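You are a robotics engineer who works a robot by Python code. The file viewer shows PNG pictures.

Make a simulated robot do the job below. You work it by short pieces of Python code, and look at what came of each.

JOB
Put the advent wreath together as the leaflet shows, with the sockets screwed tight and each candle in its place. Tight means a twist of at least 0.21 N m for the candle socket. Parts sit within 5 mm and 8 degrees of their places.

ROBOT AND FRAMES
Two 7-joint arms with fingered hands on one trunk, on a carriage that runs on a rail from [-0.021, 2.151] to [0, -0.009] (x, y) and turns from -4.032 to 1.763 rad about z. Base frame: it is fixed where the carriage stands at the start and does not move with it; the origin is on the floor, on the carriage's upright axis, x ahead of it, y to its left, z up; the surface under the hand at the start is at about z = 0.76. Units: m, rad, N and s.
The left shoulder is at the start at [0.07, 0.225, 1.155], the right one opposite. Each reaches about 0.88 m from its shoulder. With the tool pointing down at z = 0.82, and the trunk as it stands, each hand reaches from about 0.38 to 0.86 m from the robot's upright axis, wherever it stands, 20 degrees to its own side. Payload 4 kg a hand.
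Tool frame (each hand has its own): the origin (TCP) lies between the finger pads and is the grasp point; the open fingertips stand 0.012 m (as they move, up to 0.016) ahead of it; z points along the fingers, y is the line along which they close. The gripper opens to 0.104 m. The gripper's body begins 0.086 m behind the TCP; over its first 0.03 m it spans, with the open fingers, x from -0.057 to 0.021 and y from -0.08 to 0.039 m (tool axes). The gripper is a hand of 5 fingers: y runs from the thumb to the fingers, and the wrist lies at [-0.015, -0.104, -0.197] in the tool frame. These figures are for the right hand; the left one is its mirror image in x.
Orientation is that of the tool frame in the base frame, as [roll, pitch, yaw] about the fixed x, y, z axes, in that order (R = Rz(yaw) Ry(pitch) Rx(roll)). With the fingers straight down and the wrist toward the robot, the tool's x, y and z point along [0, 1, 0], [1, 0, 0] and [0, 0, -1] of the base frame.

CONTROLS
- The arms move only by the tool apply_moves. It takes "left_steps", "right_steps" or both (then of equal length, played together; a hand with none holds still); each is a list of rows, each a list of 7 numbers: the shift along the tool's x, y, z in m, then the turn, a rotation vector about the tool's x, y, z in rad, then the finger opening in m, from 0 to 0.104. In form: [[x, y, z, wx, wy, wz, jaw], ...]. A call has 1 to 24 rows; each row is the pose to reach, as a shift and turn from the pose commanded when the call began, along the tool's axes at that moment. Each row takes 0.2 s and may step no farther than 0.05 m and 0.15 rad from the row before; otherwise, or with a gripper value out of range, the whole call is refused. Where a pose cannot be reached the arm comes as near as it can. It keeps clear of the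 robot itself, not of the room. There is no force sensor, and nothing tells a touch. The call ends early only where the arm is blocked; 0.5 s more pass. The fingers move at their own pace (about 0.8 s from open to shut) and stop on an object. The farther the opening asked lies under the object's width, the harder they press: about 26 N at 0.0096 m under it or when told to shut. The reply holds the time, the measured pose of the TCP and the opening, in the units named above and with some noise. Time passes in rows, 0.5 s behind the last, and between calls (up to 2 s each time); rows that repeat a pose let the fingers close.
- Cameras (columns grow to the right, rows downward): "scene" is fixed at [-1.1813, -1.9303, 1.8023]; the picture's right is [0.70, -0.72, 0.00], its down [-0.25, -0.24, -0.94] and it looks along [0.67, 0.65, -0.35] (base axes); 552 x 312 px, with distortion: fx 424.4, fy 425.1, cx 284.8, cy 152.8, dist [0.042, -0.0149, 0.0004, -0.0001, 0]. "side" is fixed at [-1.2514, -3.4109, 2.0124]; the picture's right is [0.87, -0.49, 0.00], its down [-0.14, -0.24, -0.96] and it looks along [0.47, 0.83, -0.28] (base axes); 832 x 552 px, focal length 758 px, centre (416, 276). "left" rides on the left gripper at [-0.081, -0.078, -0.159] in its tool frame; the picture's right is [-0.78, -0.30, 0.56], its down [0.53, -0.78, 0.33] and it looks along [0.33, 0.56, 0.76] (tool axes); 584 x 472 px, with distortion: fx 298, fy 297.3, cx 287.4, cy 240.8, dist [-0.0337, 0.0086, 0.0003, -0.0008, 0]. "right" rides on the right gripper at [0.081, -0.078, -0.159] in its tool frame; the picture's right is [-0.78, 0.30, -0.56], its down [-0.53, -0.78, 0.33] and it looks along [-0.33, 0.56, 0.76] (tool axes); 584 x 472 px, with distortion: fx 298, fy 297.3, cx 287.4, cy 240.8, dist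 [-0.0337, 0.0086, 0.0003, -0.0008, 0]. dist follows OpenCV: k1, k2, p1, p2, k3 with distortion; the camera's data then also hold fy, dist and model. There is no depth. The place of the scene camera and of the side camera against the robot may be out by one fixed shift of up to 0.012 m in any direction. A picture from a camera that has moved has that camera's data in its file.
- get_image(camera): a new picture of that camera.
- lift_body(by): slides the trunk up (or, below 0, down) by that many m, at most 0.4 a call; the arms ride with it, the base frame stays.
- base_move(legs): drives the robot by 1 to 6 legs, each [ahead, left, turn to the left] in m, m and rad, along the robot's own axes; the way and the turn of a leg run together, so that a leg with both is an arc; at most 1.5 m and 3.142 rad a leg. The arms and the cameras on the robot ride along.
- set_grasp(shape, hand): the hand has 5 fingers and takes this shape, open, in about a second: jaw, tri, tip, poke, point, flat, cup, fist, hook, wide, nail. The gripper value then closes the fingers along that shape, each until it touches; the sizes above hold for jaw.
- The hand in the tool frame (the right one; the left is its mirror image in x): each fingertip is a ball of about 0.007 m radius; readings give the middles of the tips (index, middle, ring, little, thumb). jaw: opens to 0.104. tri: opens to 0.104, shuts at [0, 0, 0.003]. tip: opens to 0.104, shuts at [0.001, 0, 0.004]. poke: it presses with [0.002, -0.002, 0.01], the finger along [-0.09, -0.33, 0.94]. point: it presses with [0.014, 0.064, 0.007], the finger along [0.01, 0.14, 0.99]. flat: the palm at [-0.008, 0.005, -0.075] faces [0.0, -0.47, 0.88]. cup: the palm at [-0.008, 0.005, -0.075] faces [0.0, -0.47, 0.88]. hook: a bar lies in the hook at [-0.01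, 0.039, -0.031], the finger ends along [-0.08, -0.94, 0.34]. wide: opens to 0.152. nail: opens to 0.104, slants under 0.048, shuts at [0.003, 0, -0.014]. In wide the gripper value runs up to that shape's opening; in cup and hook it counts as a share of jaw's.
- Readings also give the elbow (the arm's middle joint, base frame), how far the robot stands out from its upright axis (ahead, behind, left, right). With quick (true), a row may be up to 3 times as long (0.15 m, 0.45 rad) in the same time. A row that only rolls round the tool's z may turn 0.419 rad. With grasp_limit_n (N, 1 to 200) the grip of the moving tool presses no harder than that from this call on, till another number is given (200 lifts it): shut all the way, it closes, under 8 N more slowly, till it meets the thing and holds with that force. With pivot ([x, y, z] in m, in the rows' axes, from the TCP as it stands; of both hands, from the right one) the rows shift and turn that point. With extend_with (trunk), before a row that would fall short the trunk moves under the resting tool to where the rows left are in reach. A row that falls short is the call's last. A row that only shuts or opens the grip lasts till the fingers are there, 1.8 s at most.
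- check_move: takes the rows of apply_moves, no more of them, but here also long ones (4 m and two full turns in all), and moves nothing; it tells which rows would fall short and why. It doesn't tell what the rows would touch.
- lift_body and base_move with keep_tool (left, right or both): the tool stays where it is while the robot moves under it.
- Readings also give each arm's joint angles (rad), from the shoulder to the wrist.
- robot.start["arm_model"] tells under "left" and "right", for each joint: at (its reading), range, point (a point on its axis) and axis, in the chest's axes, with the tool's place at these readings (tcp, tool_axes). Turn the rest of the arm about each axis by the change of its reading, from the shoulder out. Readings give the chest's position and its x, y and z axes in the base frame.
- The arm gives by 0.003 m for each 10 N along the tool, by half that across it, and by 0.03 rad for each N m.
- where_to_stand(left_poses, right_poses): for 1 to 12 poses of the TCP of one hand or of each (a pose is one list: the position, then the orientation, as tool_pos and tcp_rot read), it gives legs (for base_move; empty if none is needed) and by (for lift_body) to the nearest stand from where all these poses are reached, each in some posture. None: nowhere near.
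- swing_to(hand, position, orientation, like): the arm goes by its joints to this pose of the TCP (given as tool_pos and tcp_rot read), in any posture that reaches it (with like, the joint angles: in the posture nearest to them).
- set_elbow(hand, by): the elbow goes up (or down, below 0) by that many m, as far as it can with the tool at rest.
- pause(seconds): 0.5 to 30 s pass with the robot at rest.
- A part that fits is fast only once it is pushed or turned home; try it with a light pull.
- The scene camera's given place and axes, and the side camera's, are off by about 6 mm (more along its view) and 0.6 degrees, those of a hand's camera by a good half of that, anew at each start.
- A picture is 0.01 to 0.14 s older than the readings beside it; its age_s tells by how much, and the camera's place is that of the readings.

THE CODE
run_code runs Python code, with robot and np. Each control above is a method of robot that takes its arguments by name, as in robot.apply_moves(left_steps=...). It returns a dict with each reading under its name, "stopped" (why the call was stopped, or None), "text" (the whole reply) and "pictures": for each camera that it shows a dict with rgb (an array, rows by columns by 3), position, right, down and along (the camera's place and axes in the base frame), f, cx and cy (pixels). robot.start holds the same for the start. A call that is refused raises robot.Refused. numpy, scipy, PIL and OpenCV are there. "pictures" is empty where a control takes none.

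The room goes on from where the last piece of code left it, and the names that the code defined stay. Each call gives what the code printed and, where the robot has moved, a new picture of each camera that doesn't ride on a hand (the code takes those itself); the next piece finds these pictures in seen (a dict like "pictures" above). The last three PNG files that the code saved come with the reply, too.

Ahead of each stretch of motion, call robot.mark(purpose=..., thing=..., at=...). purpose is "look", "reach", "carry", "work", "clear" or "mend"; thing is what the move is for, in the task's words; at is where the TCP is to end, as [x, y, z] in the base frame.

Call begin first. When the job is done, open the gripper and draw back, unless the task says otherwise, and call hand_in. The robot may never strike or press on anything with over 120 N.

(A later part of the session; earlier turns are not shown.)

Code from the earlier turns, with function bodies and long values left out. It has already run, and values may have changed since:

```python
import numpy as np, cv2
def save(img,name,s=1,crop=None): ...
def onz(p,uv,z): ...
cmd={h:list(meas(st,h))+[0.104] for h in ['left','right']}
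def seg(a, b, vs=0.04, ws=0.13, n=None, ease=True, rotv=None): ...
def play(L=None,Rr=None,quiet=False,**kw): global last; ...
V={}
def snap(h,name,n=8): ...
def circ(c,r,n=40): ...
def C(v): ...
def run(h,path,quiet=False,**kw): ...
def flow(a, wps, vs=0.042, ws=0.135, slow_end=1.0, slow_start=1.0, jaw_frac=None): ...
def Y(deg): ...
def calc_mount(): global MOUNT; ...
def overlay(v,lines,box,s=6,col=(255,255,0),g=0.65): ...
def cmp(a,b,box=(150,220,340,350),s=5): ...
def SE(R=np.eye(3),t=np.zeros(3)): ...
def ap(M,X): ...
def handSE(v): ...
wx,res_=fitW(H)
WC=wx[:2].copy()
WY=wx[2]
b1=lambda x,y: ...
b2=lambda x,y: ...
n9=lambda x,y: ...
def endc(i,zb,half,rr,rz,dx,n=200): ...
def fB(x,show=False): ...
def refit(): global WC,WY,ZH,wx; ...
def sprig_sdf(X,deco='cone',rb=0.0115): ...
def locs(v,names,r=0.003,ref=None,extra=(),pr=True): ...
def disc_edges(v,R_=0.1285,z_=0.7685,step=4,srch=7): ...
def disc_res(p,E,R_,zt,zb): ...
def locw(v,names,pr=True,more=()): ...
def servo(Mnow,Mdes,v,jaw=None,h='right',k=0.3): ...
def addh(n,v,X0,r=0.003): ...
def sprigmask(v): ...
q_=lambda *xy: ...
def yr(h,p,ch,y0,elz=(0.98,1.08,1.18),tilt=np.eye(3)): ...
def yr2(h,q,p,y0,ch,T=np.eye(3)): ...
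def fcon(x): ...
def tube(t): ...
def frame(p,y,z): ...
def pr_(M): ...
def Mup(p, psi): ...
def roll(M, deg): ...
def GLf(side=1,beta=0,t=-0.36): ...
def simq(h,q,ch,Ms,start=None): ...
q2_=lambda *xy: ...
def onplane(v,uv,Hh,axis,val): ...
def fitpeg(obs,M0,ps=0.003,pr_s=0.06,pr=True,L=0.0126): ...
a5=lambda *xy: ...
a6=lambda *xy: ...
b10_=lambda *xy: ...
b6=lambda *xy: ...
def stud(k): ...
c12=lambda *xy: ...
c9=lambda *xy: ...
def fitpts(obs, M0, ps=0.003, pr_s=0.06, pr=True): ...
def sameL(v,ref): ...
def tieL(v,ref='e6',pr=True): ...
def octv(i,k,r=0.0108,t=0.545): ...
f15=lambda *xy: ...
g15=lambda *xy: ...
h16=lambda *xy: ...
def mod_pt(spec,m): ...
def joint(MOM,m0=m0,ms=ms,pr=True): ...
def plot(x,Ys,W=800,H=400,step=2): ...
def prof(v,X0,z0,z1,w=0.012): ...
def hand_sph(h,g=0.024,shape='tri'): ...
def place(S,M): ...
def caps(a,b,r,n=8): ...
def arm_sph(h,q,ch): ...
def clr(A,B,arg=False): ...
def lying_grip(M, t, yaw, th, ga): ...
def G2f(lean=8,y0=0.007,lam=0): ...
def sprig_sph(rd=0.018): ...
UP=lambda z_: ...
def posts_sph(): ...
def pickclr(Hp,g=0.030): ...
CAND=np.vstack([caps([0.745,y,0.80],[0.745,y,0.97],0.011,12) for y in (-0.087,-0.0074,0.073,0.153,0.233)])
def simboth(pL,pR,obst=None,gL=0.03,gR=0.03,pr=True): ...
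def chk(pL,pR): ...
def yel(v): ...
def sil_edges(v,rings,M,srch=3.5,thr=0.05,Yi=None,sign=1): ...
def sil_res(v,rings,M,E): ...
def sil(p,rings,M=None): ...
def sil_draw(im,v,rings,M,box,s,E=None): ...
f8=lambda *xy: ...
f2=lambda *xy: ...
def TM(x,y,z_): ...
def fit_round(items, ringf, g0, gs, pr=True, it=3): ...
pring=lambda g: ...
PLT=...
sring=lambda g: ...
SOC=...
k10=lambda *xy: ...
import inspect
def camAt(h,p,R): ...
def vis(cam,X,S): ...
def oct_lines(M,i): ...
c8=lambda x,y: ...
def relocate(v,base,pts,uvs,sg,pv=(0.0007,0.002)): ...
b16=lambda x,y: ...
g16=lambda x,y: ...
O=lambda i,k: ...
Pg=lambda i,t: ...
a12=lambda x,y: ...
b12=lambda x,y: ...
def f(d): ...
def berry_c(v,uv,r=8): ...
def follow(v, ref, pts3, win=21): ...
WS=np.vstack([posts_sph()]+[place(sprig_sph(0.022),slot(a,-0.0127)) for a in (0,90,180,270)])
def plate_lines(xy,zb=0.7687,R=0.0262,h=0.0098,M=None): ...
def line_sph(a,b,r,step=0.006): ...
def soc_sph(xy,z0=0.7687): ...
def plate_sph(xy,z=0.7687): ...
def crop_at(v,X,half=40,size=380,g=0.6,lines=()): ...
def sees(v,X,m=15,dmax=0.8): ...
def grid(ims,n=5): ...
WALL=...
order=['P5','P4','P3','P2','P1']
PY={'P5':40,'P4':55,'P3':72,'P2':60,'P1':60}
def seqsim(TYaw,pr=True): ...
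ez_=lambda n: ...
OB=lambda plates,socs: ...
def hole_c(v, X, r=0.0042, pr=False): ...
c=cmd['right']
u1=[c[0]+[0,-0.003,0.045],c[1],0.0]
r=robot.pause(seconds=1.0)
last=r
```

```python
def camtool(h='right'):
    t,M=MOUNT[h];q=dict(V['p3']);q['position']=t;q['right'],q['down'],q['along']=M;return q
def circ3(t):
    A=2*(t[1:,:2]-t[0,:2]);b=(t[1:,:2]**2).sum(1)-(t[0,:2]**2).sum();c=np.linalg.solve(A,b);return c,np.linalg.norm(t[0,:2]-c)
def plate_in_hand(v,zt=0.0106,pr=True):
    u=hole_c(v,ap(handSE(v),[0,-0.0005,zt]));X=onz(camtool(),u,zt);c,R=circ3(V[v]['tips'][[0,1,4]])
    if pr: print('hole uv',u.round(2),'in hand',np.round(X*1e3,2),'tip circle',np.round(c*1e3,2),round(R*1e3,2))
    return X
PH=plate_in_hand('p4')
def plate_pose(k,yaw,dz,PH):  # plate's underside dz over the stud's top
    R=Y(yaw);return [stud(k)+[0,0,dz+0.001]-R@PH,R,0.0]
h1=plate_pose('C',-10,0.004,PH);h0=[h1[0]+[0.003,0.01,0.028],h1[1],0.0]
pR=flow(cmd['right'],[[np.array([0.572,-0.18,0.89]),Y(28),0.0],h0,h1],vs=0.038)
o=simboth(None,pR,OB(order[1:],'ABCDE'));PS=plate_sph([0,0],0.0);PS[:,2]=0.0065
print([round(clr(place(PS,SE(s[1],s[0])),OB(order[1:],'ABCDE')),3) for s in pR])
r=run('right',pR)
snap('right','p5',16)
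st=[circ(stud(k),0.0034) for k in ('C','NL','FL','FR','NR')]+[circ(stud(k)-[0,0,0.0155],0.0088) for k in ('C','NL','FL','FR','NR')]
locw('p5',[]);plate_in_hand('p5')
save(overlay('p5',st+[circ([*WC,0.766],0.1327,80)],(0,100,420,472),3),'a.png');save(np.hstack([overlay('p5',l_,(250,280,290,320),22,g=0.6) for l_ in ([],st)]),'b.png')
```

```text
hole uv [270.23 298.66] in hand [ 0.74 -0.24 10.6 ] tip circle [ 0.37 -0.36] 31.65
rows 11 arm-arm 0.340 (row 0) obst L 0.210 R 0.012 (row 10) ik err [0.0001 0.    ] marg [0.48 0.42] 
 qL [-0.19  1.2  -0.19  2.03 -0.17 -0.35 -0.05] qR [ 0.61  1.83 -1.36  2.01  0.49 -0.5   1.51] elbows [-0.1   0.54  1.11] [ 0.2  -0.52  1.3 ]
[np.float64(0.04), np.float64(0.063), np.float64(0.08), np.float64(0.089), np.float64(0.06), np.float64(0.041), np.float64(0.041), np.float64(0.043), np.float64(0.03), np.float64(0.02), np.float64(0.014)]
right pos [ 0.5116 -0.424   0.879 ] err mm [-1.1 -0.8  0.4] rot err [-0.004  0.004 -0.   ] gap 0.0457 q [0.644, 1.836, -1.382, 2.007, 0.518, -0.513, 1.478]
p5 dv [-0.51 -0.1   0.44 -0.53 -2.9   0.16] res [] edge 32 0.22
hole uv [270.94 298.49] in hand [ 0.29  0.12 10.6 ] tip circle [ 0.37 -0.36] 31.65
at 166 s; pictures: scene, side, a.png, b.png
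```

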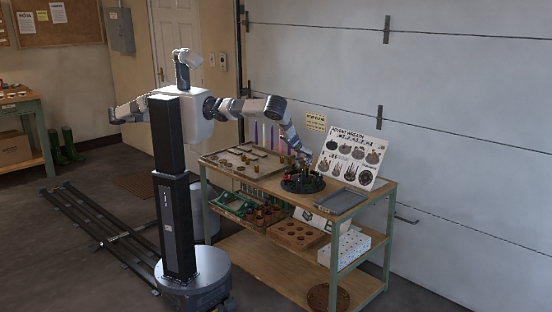

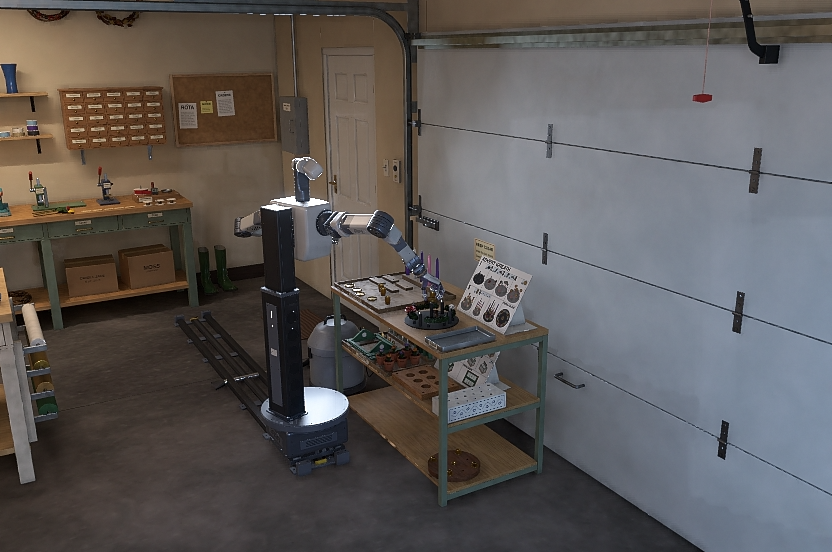

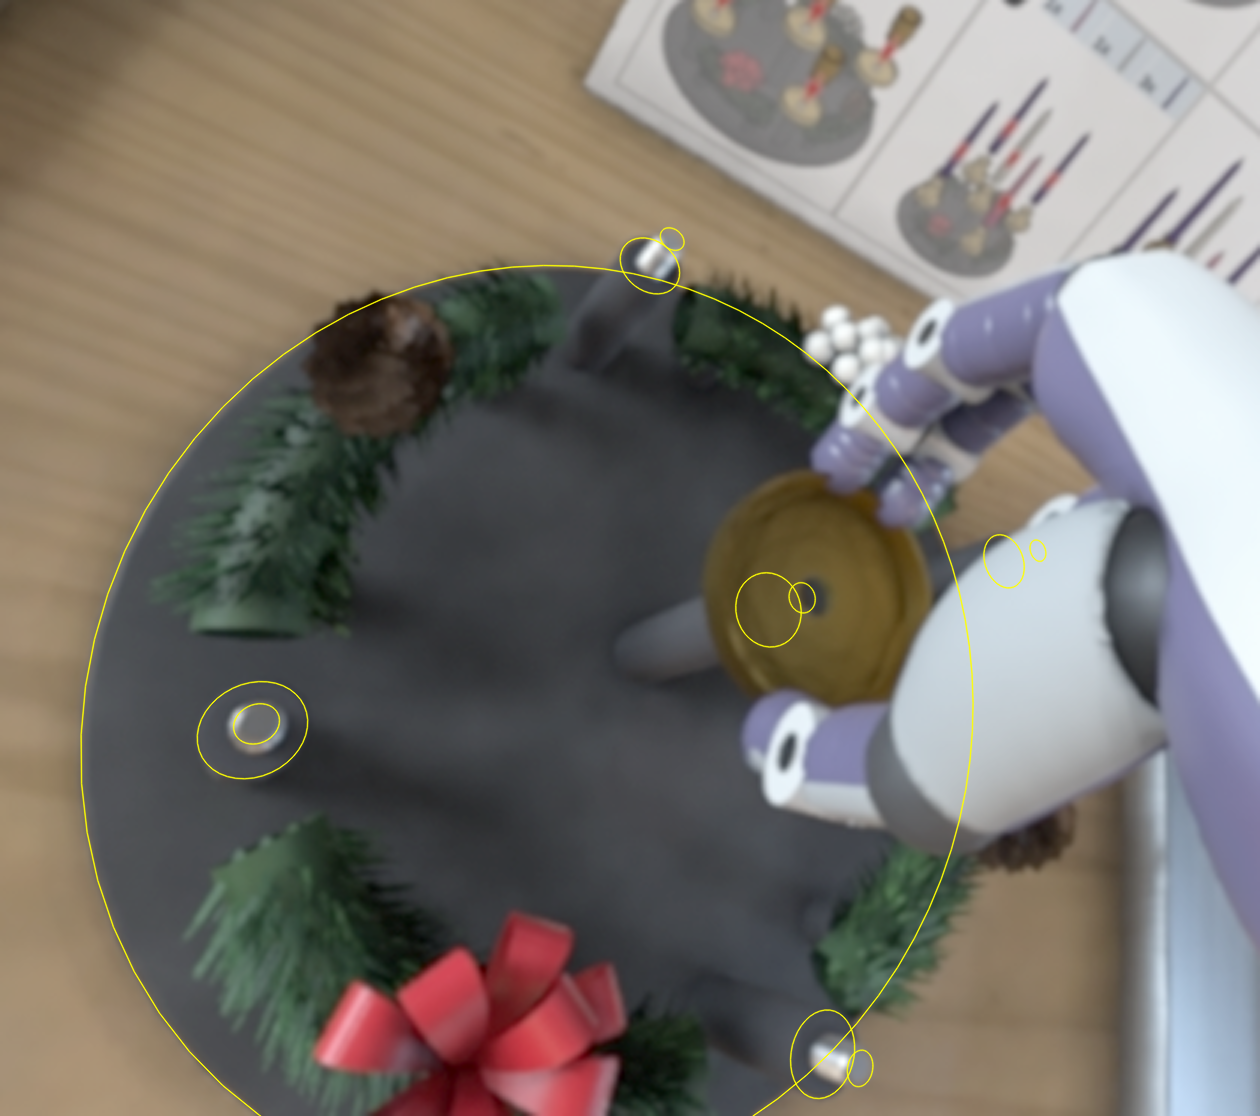

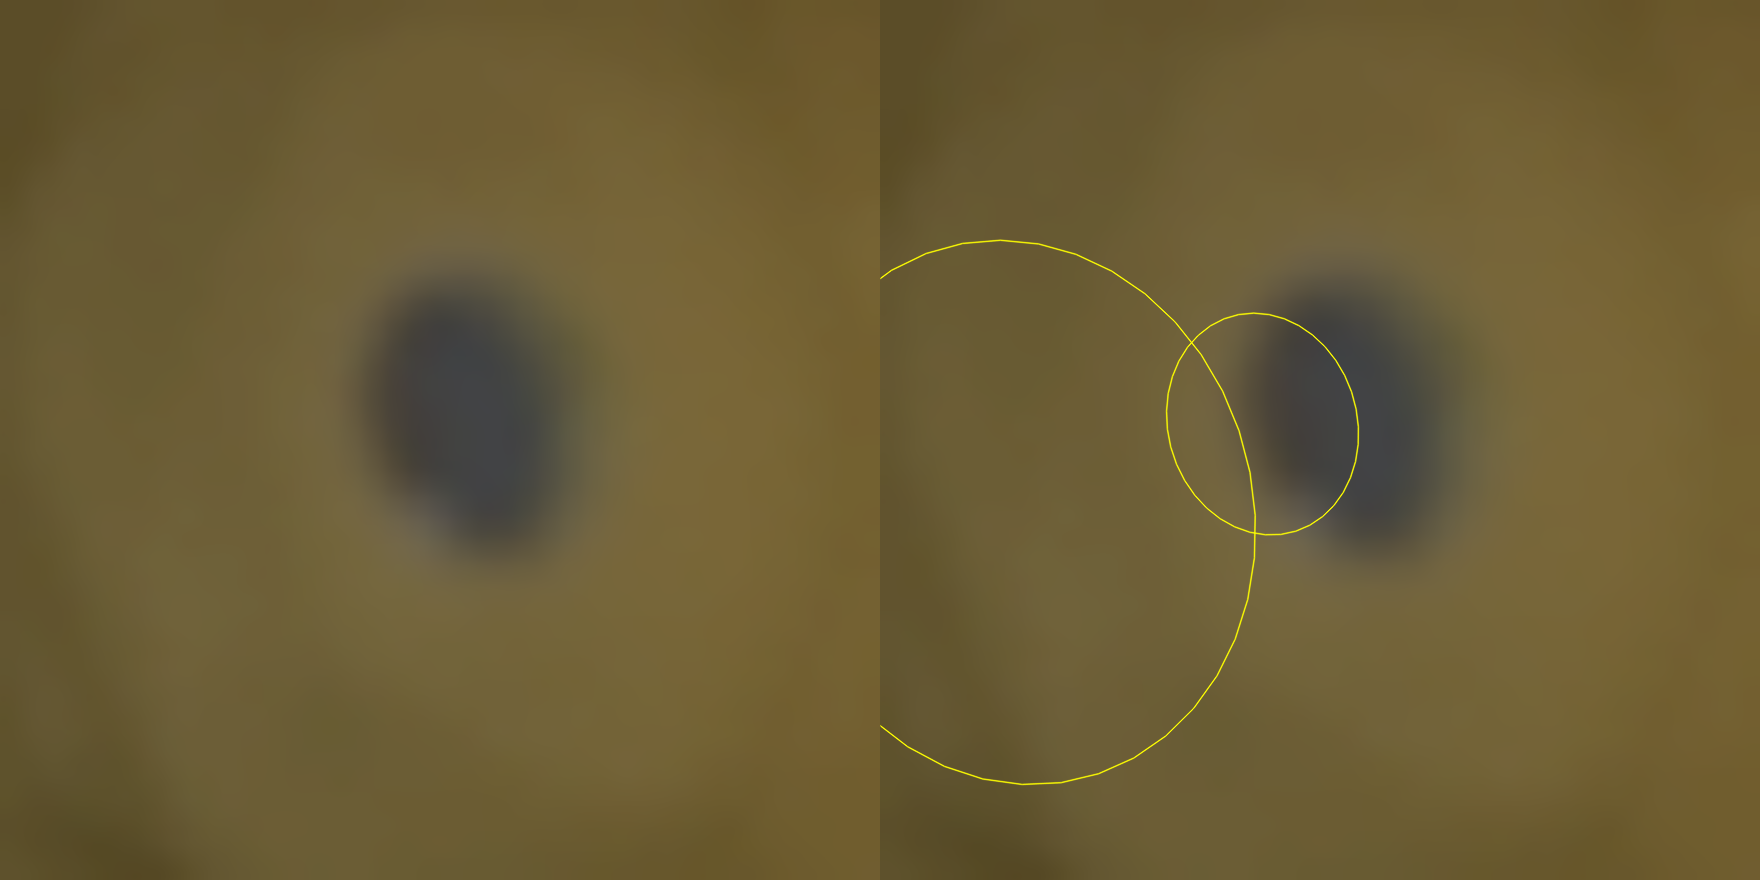

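```python
def stud_lines(k): return [circ(stud(k),0.0034),circ(stud(k)-[0,0,0.0155],0.0088),circ(stud(k)-[0,0,0.0155],0.004)]
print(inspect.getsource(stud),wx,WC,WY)
ims=[]
for v,ks in (('p5',('FL','NL','NR')),('g15',('FL','C')),('g11',('FL','FR'))):
    for k in ks: ims+=[crop_at(v,stud(k)-[0,0,0.006],half=17,size=470,lines=stud_lines(k))]
save(grid(ims,4),'a.png')
print({k:[v for v in V if V[v].get('hand')=='right' and sees(v,stud(k),dmax=0.3)] for k in ('C','NL','FL','FR','NR')})
```

```text
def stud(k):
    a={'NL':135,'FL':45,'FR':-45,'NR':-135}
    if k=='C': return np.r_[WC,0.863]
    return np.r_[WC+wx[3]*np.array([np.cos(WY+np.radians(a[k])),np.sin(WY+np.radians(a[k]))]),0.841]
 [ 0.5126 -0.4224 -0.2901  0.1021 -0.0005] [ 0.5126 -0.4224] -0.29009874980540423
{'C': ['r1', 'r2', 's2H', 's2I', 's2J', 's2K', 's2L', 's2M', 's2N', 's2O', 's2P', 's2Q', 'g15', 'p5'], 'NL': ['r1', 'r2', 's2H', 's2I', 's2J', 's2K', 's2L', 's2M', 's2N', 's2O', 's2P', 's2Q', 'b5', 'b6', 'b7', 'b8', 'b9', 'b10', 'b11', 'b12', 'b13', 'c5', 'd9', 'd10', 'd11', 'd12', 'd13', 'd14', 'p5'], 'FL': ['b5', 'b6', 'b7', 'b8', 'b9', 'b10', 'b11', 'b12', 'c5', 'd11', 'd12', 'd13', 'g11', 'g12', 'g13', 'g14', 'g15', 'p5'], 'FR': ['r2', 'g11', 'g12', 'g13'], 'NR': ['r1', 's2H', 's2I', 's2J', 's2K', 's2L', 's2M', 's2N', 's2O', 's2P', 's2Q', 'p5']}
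at 166 s; pictures: a.png
```

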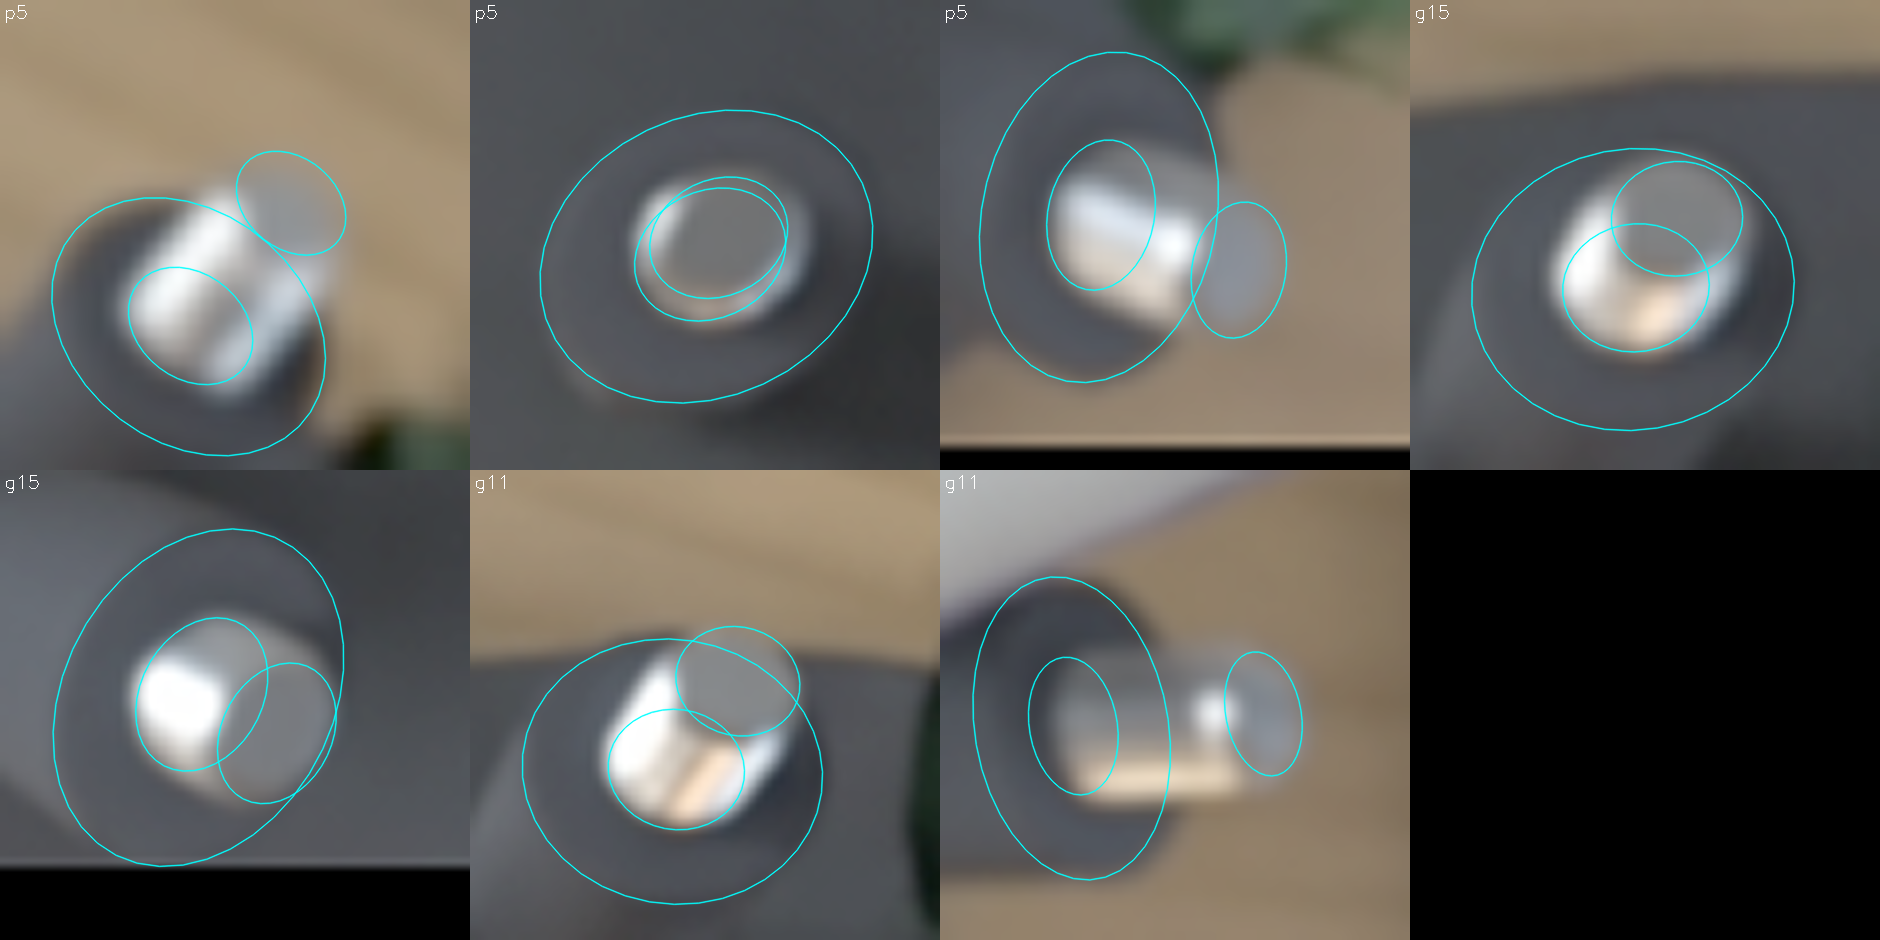

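```python
PH=np.array([0.00055,-0.0003,0.0106])
def perr_pt(v,P,k): e=ap(handSE(v),P)-stud(k);print(v,'offset from stud top (mm)',np.round(e*1e3,2),'tilt',np.round(np.degrees(handSE(v)[:2,2]),2));return e
def servo_pt(v,P,Xdes,k=0.85,jaw=0.0,R=None):
    Hn=handSE(v);c0=V[v]['cmd'];Rn=c0[1] if R is None else R
    return [Hn[:3,3]+(Xdes-ap(Hn,P))+k*(c0[0]-Hn[:3,3]),Rn,jaw]
e=perr_pt('p5',PH,'C')
t0=servo_pt('p5',PH,stud('C')+[0,0,0.003]);t1=[t0[0]+[0,0,-0.0065],t0[1],0.0];print(t0[0]-cmd['right'][0])
robot.mark(purpose='carry',thing='drip plate 1 onto the centre stud',at=(t1[0]+[0,0,-0.01]).round(3).tolist())
r=play(Rr=[t0]+seg(t0,t1,n=2,ease=False))
snap('right','p6',12);locw('p6',[]);perr_pt('p6',PH,'C');plate_in_hand('p6')
save(np.hstack([overlay(v,l_,(220,245,320,345),9,g=0.6) for v,l_ in (('p5',[]),('p6',[]))]),'b.png')
```

```text
p5 offset from stud top (mm) [-0.72 -0.44  4.1 ] tilt [-0.39 -0.2 ]
[ 0.0006  0.0004 -0.0012]
right pos [ 0.5136 -0.422   0.8707] err mm [ 0.2  0.8 -0.2] rot err [ 0.001 -0.003  0.001] gap 0.0449 q [0.654, 1.815, -1.408, 1.995, 0.473, -0.51, 1.518]
p6 dv [-0.15 -0.46  0.28  0.39 -1.63  0.25] res [] edge 32 0.17
p6 offset from stud top (mm) [ 0.3   1.4  -4.61] tilt [0.13 0.06]
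hole uv [272.57 299.56] in hand [-1.1   0.06 10.6 ] tip circle [ 0.37 -0.11] 31.41
at 167 s; pictures: scene, side, b.png
```

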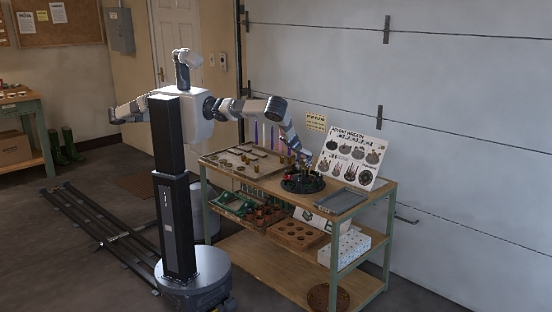

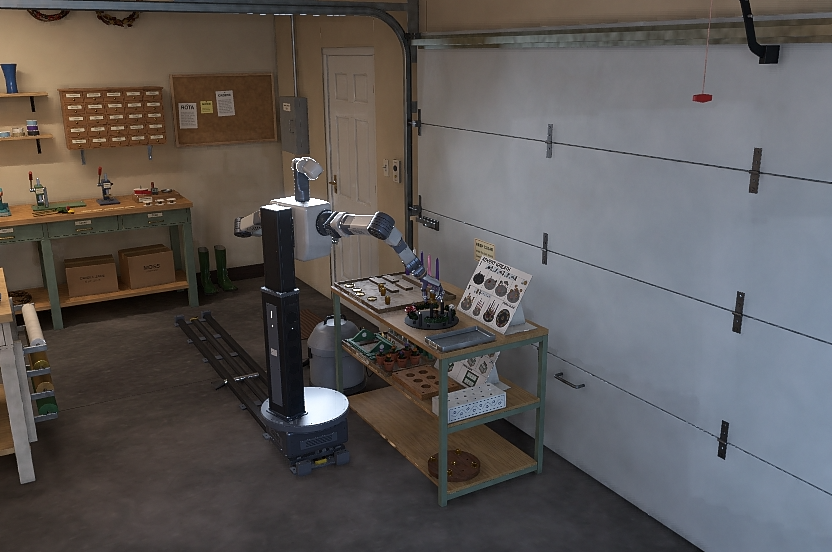

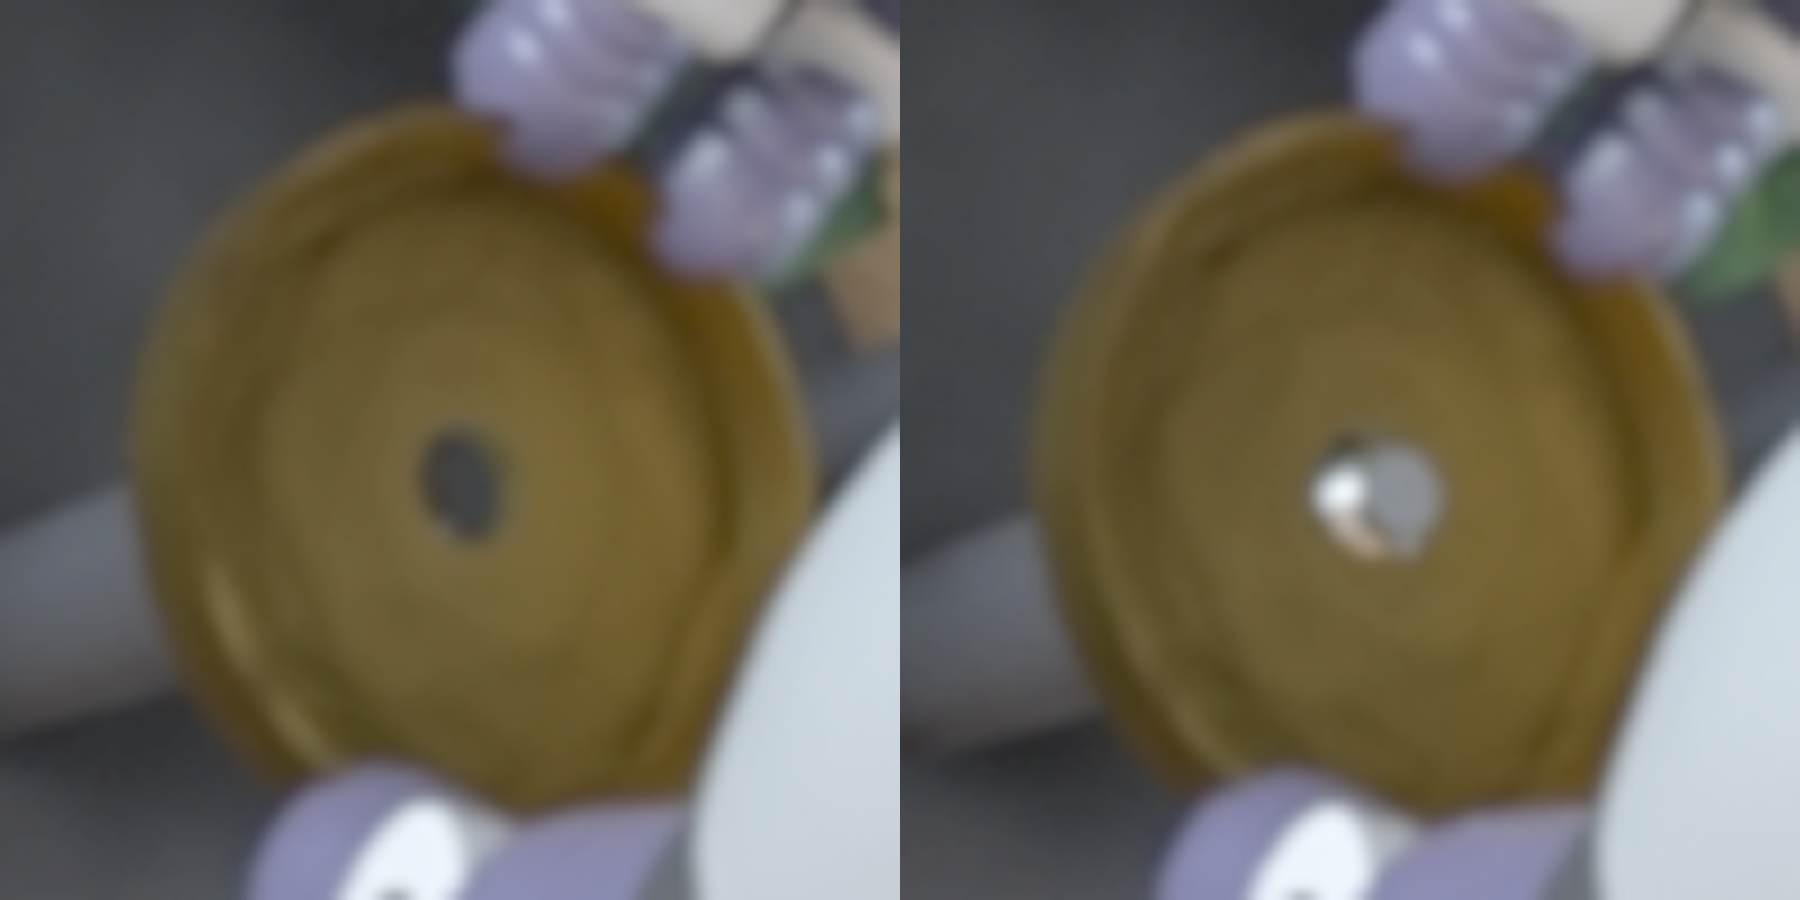

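```python
t=servo_pt('p6',PH,stud('C')+[0,0.0003,-0.0155]);print(t[0]-cmd['right'][0])
r=play(Rr=seg(cmd['right'],t,n=3))
snap('right','p7',12);locw('p7',[]);perr_pt('p7',PH,'C')
save(np.hstack([overlay(v,l_,(220,245,320,345),9,g=0.6) for v,l_ in (('p6',[]),('p7',stud_lines('C')))]),'b.png')
```

```text
[-0.0003 -0.0009 -0.0112]
right pos [ 0.5136 -0.4238  0.8622] err mm [ 0.6 -0.1  2.5] rot err [ 0.002 -0.003  0.002] gap 0.0449 q [0.658, 1.798, -1.431, 1.976, 0.433, -0.497, 1.55]
p7 dv [-0.62 -0.26  1.07  1.33 -2.66  1.15] res [] edge 32 0.19
p7 offset from stud top (mm) [  0.47  -0.07 -13.86] tilt [0.15 0.21]
at 168 s; pictures: scene, side, b.png
```

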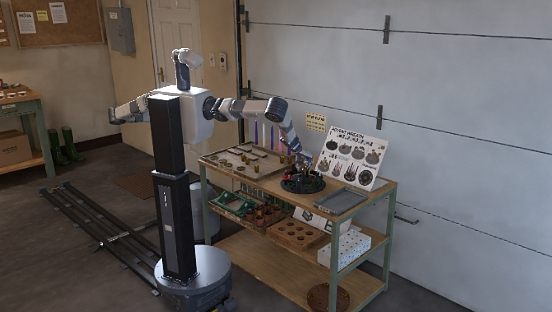

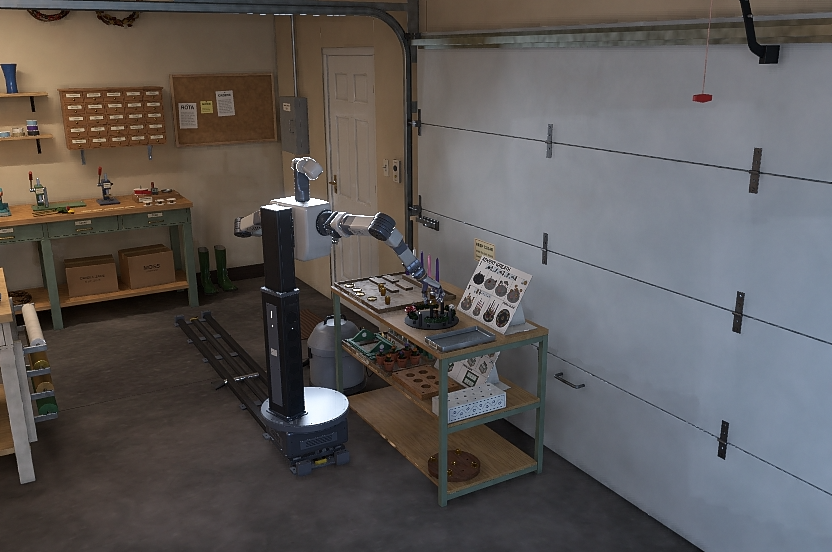

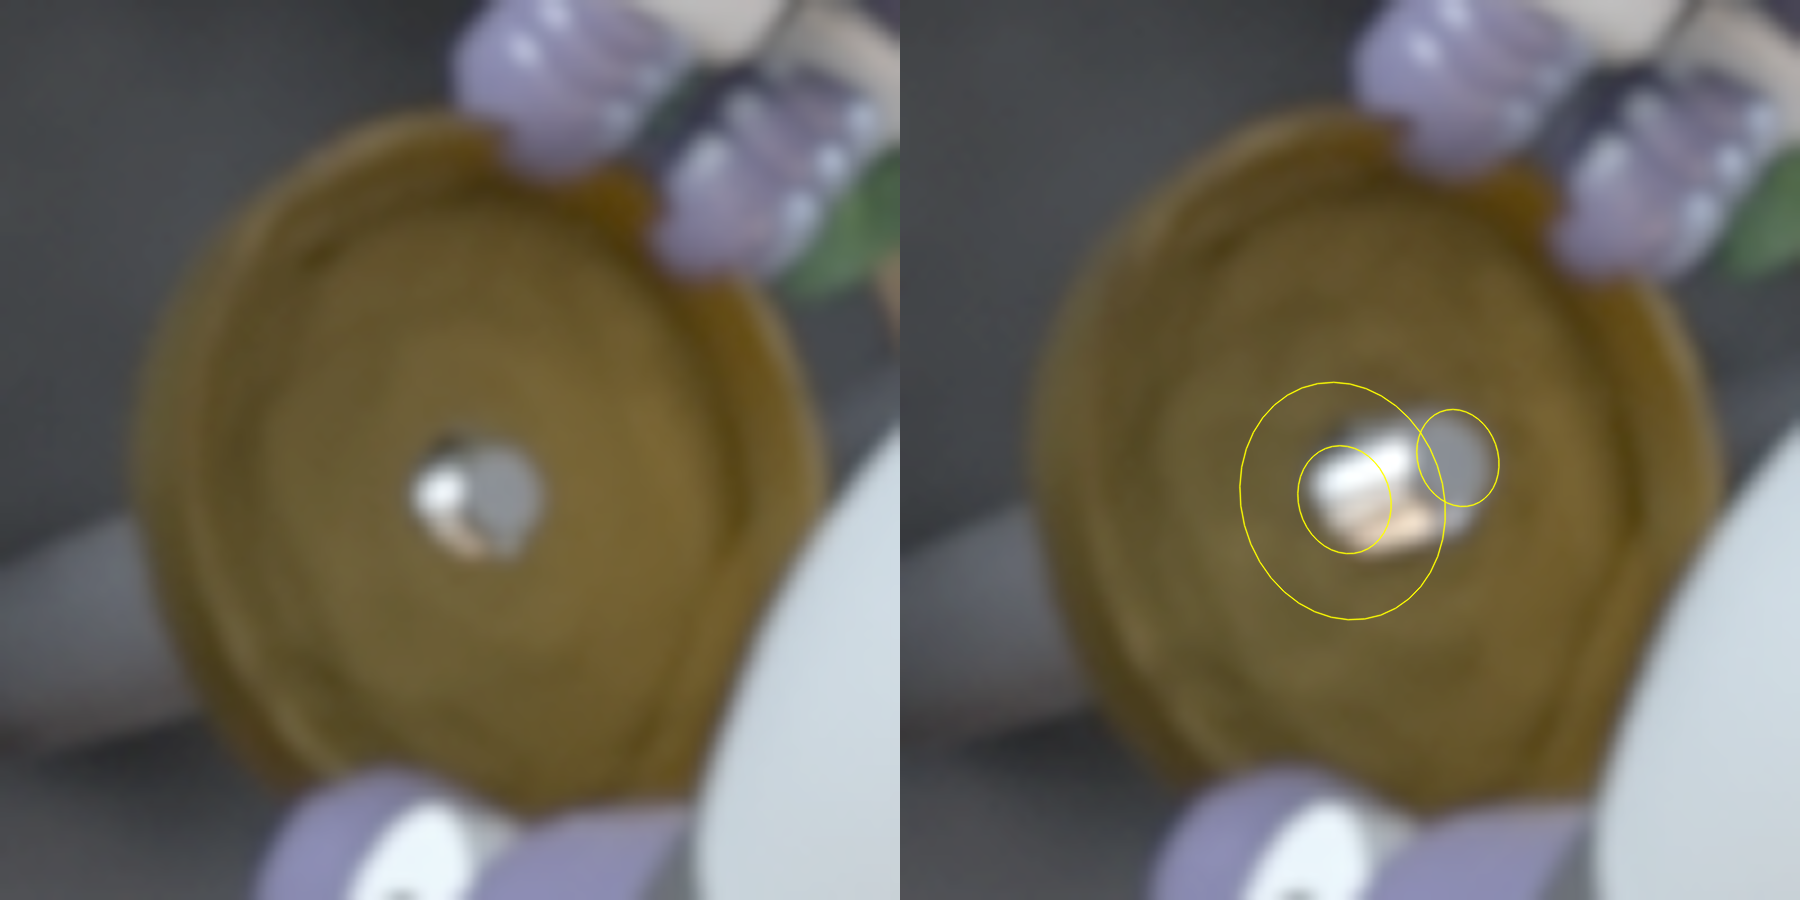

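```python
DONEP=['C']
def wre(): return np.vstack([WS]+[plate_sph(stud(k)[:2],stud(k)[2]-0.0145) for k in DONEP])
def OB(plates,socs): return np.vstack([WALL,CAND,wre()]+[soc_sph(SOC[s]) for s in socs]+[plate_sph(PLT[j]) for j in plates])
def leave_to_plate(k,n,go=True,viay=None):
    c=cmd['right'];y0=np.degrees(np.arctan2(c[1][1,1],c[1][0,1]));a0=[c[0]+[0,0,0.0015],c[1],0.064]
    hv=[np.array([*PLT[k],0.803]),Y(PY[k]),0.066];up=[np.array([c[0][0],c[0][1]+0.004,max(c[0][2]+0.03,0.895)]),c[1],0.066]
    via=[np.array([0.50,-0.17,0.885]),Y((y0+PY[k])/2+5 if viay is None else viay),0.066]
    pR=[a0]+flow(a0,[up,via,[np.array([PLT[k][0]+0.004,PLT[k][1]-0.008,0.845]),Y(PY[k]),0.066],hv],vs=0.042)
    o=simboth(None,pR[2:],OB(order[order.index(k)+1:],'ABCDE'));print(o[:,2].round(3))
    if not go: return pR
    assert o[:,0].min()>0.03 and o[:,2].min()>0.003 and o[:,4].max()<0.002
    chk(None,pR)
    robot.mark(purpose='clear',thing='drip plate %d'%(n-1),at=up[0].round(3).tolist())
    play(Rr=pR[:1],quiet=True)
    robot.mark(purpose='reach',thing='drip plate %d'%n,at=[*PLT[k].round(3).tolist(),0.78])
    r=play(Rr=pR[1:]);v='q%d_1'%n;snap('right',v,10)
    u=hole_c(v,[*PLT[k],0.7697],pr=True);X=onz(C(v),u,0.7697);print(X,PLT[k]);PLT[k]=X[:2].copy()
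    save(overlay(v,plate_lines(PLT[k],h=0.008,R=0.0266),(130,180,380,430),5),'a.png');return v
v=leave_to_plate('P4',2)
```

```text
rows 13 arm-arm 0.340 (row 0) obst L 0.210 R 0.026 (row 0) ik err [0.0001 0.    ] marg [0.48 0.2 ] 
 qL [-0.19  1.2  -0.2   2.03 -0.17 -0.35 -0.05] qR [ 0.6   0.95 -1.35  2.2   0.34 -0.91  0.77] elbows [-0.1   0.54  1.11] [ 0.33 -0.41  1.06]
[0.026 0.038 0.031 0.045 0.078 0.086 0.082 0.059 0.043 0.046 0.043 0.032 0.027]
right pos [ 0.3967 -0.0028  0.8041] err mm [-2.9 -1.   1.1] rot err [-0.005  0.     0.004] gap 0.0667 q [0.611, 0.955, -1.368, 2.208, 0.344, -0.915, 0.775]
hole [257.31 299.47] area r px 4.73 pred 5.74 contrast 0.64
[ 0.3991 -0.0026  0.7697] [ 0.3996 -0.0018]
at 172 s; pictures: scene, side, a.png
```

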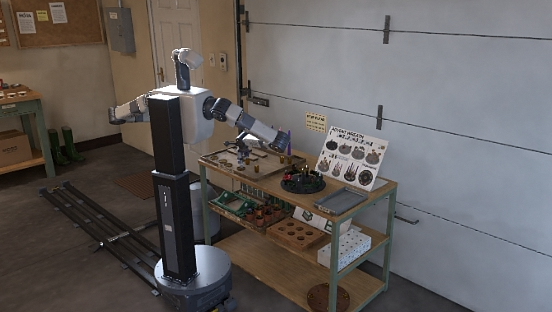

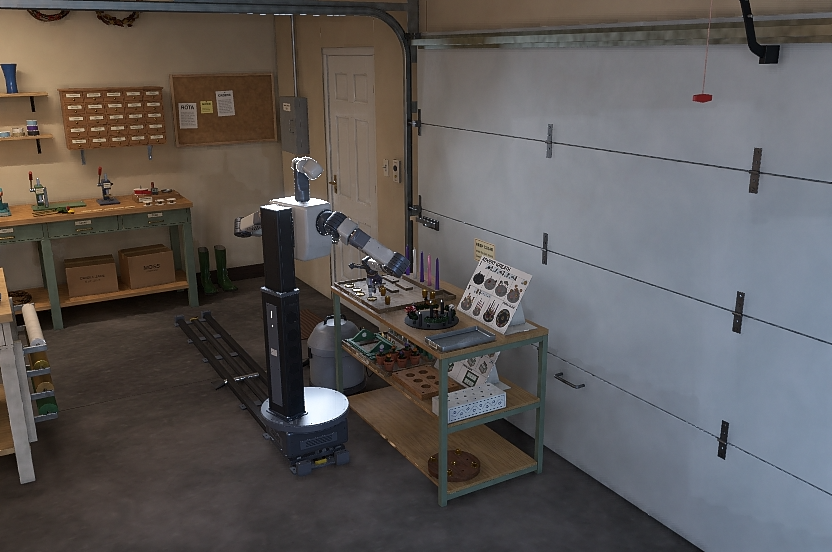

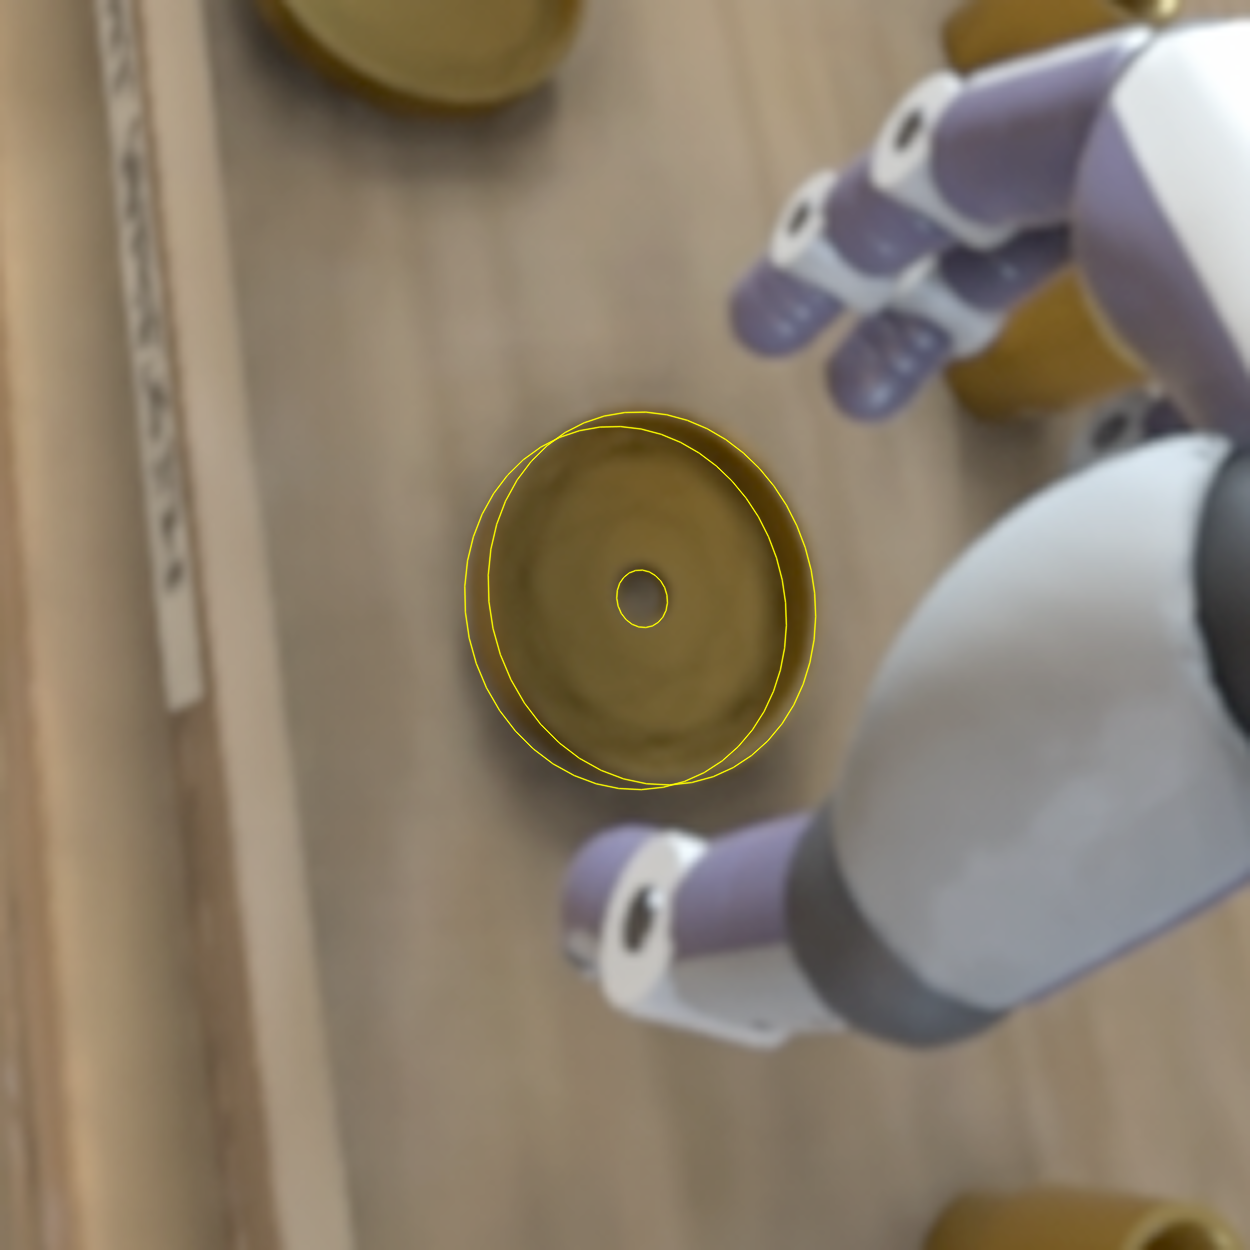

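```python
PH0=np.array([0.0004,-0.0003,0.0106])
def grip_plate(k,n,v):
    Hn=handSE(v);c=cmd['right'];off=0.6*(c[0]-Hn[:3,3])
    g=[np.array([*PLT[k],0.7788])+Y(PY[k])@[0,0.0005,0]+off*[1,1,0.6],c[1],0.063]
    robot.mark(purpose='reach',thing='drip plate %d'%n,at=g[0].round(3).tolist())
    r=play(Rr=seg(c,g,n=3)+[[g[0],g[1],0.0]]*2,grasp_limit_n=10);print(r['right_fingertips'])
    snap('right','q%d_2'%n,6)
    assert r['right_tool_pos'][2]<0.7815 and 0.043<r['right_finger_gap']<0.056
def carry_plate(k,n,tg,yaw,viay=None):
    c=cmd['right'];h1=plate_pose(tg,yaw,0.004,PH0);h0=[np.array([h1[0][0],h1[0][1]+0.008,max(h1[0][2]+0.025,0.892)]),h1[1],0.0]
    via=[np.array([0.505,-0.17,0.885]),Y((PY[k]+yaw)/2+8 if viay is None else viay),0.0]
    u1=[c[0]+[0,0,0.012],c[1],0.0]
    pR=seg(c,u1,n=2,ease=False)+flow(u1,[[c[0]+[0.004,-0.008,0.065],c[1],0.0],via,h0,h1],vs=0.04)
    ob=OB(order[order.index(k)+1:],'ABCDE');o=simboth(None,pR,ob);cl=[round(clr(place(PS,SE(s[1],s[0])),ob),3) for s in pR];print(np.array(cl))
    assert o[:,2].min()>0.003 and min(cl[2:])>0.008 and o[:,4].max()<0.002
    robot.mark(purpose='carry',thing='drip plate %d to the %s post'%(n,NAME[tg]),at=(h1[0]+[0,0,-0.018]).round(3).tolist())
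    r=run('right',pR);v='q%d_3'%n;snap('right',v,12);locw(v,[]);X=plate_in_hand(v);perr_pt(v,PH0,tg)
    save(overlay(v,sum([stud_lines(j) for j in NAME],[])+[circ([*WC,0.766],0.1327,80)],(0,100,420,472),3),'a.png');return v
NAME={'C':'centre','NL':'near-left','FL':'far-left','FR':'far-right','NR':'near-right'}
grip_plate('P4',2,v)
v=carry_plate('P4',2,'FR',-20)
```

```text
right pos [0.4011 0.0004 0.7817] err mm [-0.3  0.1  3. ] rot err [-0.004  0.002  0.004] gap 0.0445 q [0.581, 0.922, -1.374, 2.135, 0.309, -0.871, 0.773]
[[0.0086, 0.029, 0.0036], [-0.0089, 0.0272, 0.0048], [-0.0252, -0.0068, -0.0619], [-0.0359, -0.0072, -0.0681], [0.0, -0.0316, 0.0025]]
Traceback (most recent call last):
  File "code172", line 20, in <module>
    grip_plate('P4',2,v)
    ~~~~~~~~~~^^^^^^^^^^
  File "code172", line 8, in grip_plate
    assert r['right_tool_pos'][2]<0.7815 and 0.043<r['right_finger_gap']<0.056
           ^^^^^^^^^^^^^^^^^^^^^^^^^^^^^^^^^^^^^^^^^^^^^^^^^^^^^^^^^^^^^^^^^^^
AssertionError
at 175 s; pictures: scene, side
```

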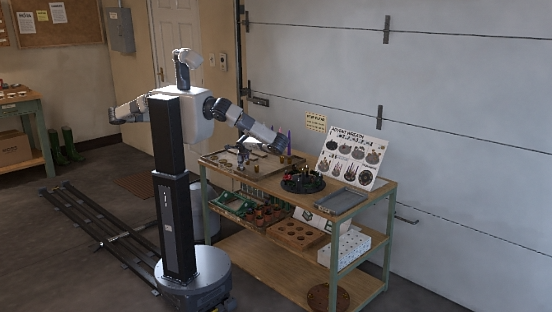

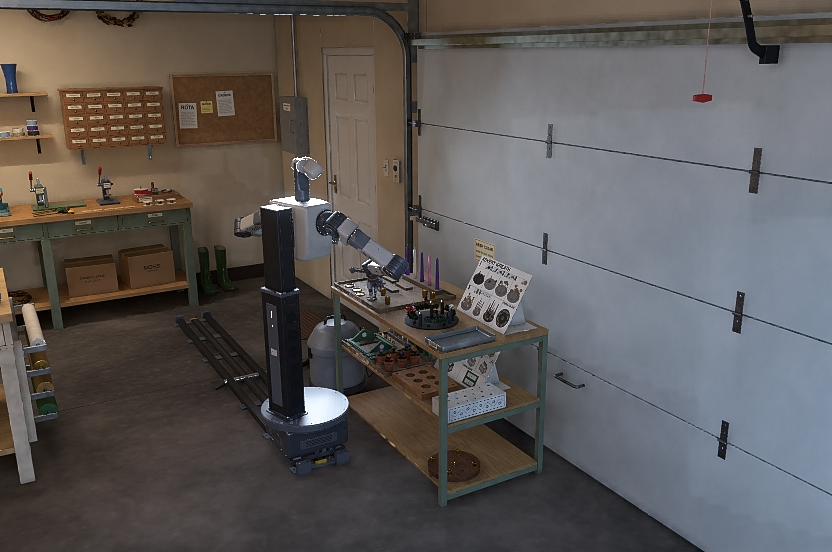

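```python
save(np.hstack([overlay(v_,[],(215,240,325,350),8,g=0.6) for v_ in ('p3','q2_2')]),'b.png')
plate_in_hand('q2_2');print(handSE('q2_2')[:3,3],handSE('p2')[:3,3],last['right_tool_pos'],handSE('q2_1')[:3,3])
```

```text
hole uv [270.04 300.12] in hand [ 0.5  -1.21 10.6 ] tip circle [ 2.85 -1.09] 30.64
[ 0.401  -0.0002  0.7805] [ 0.5862 -0.1003  0.78  ] [0.4011, 0.0004, 0.7817] [ 0.3963 -0.0059  0.8034]
at 175 s; pictures: b.png
```

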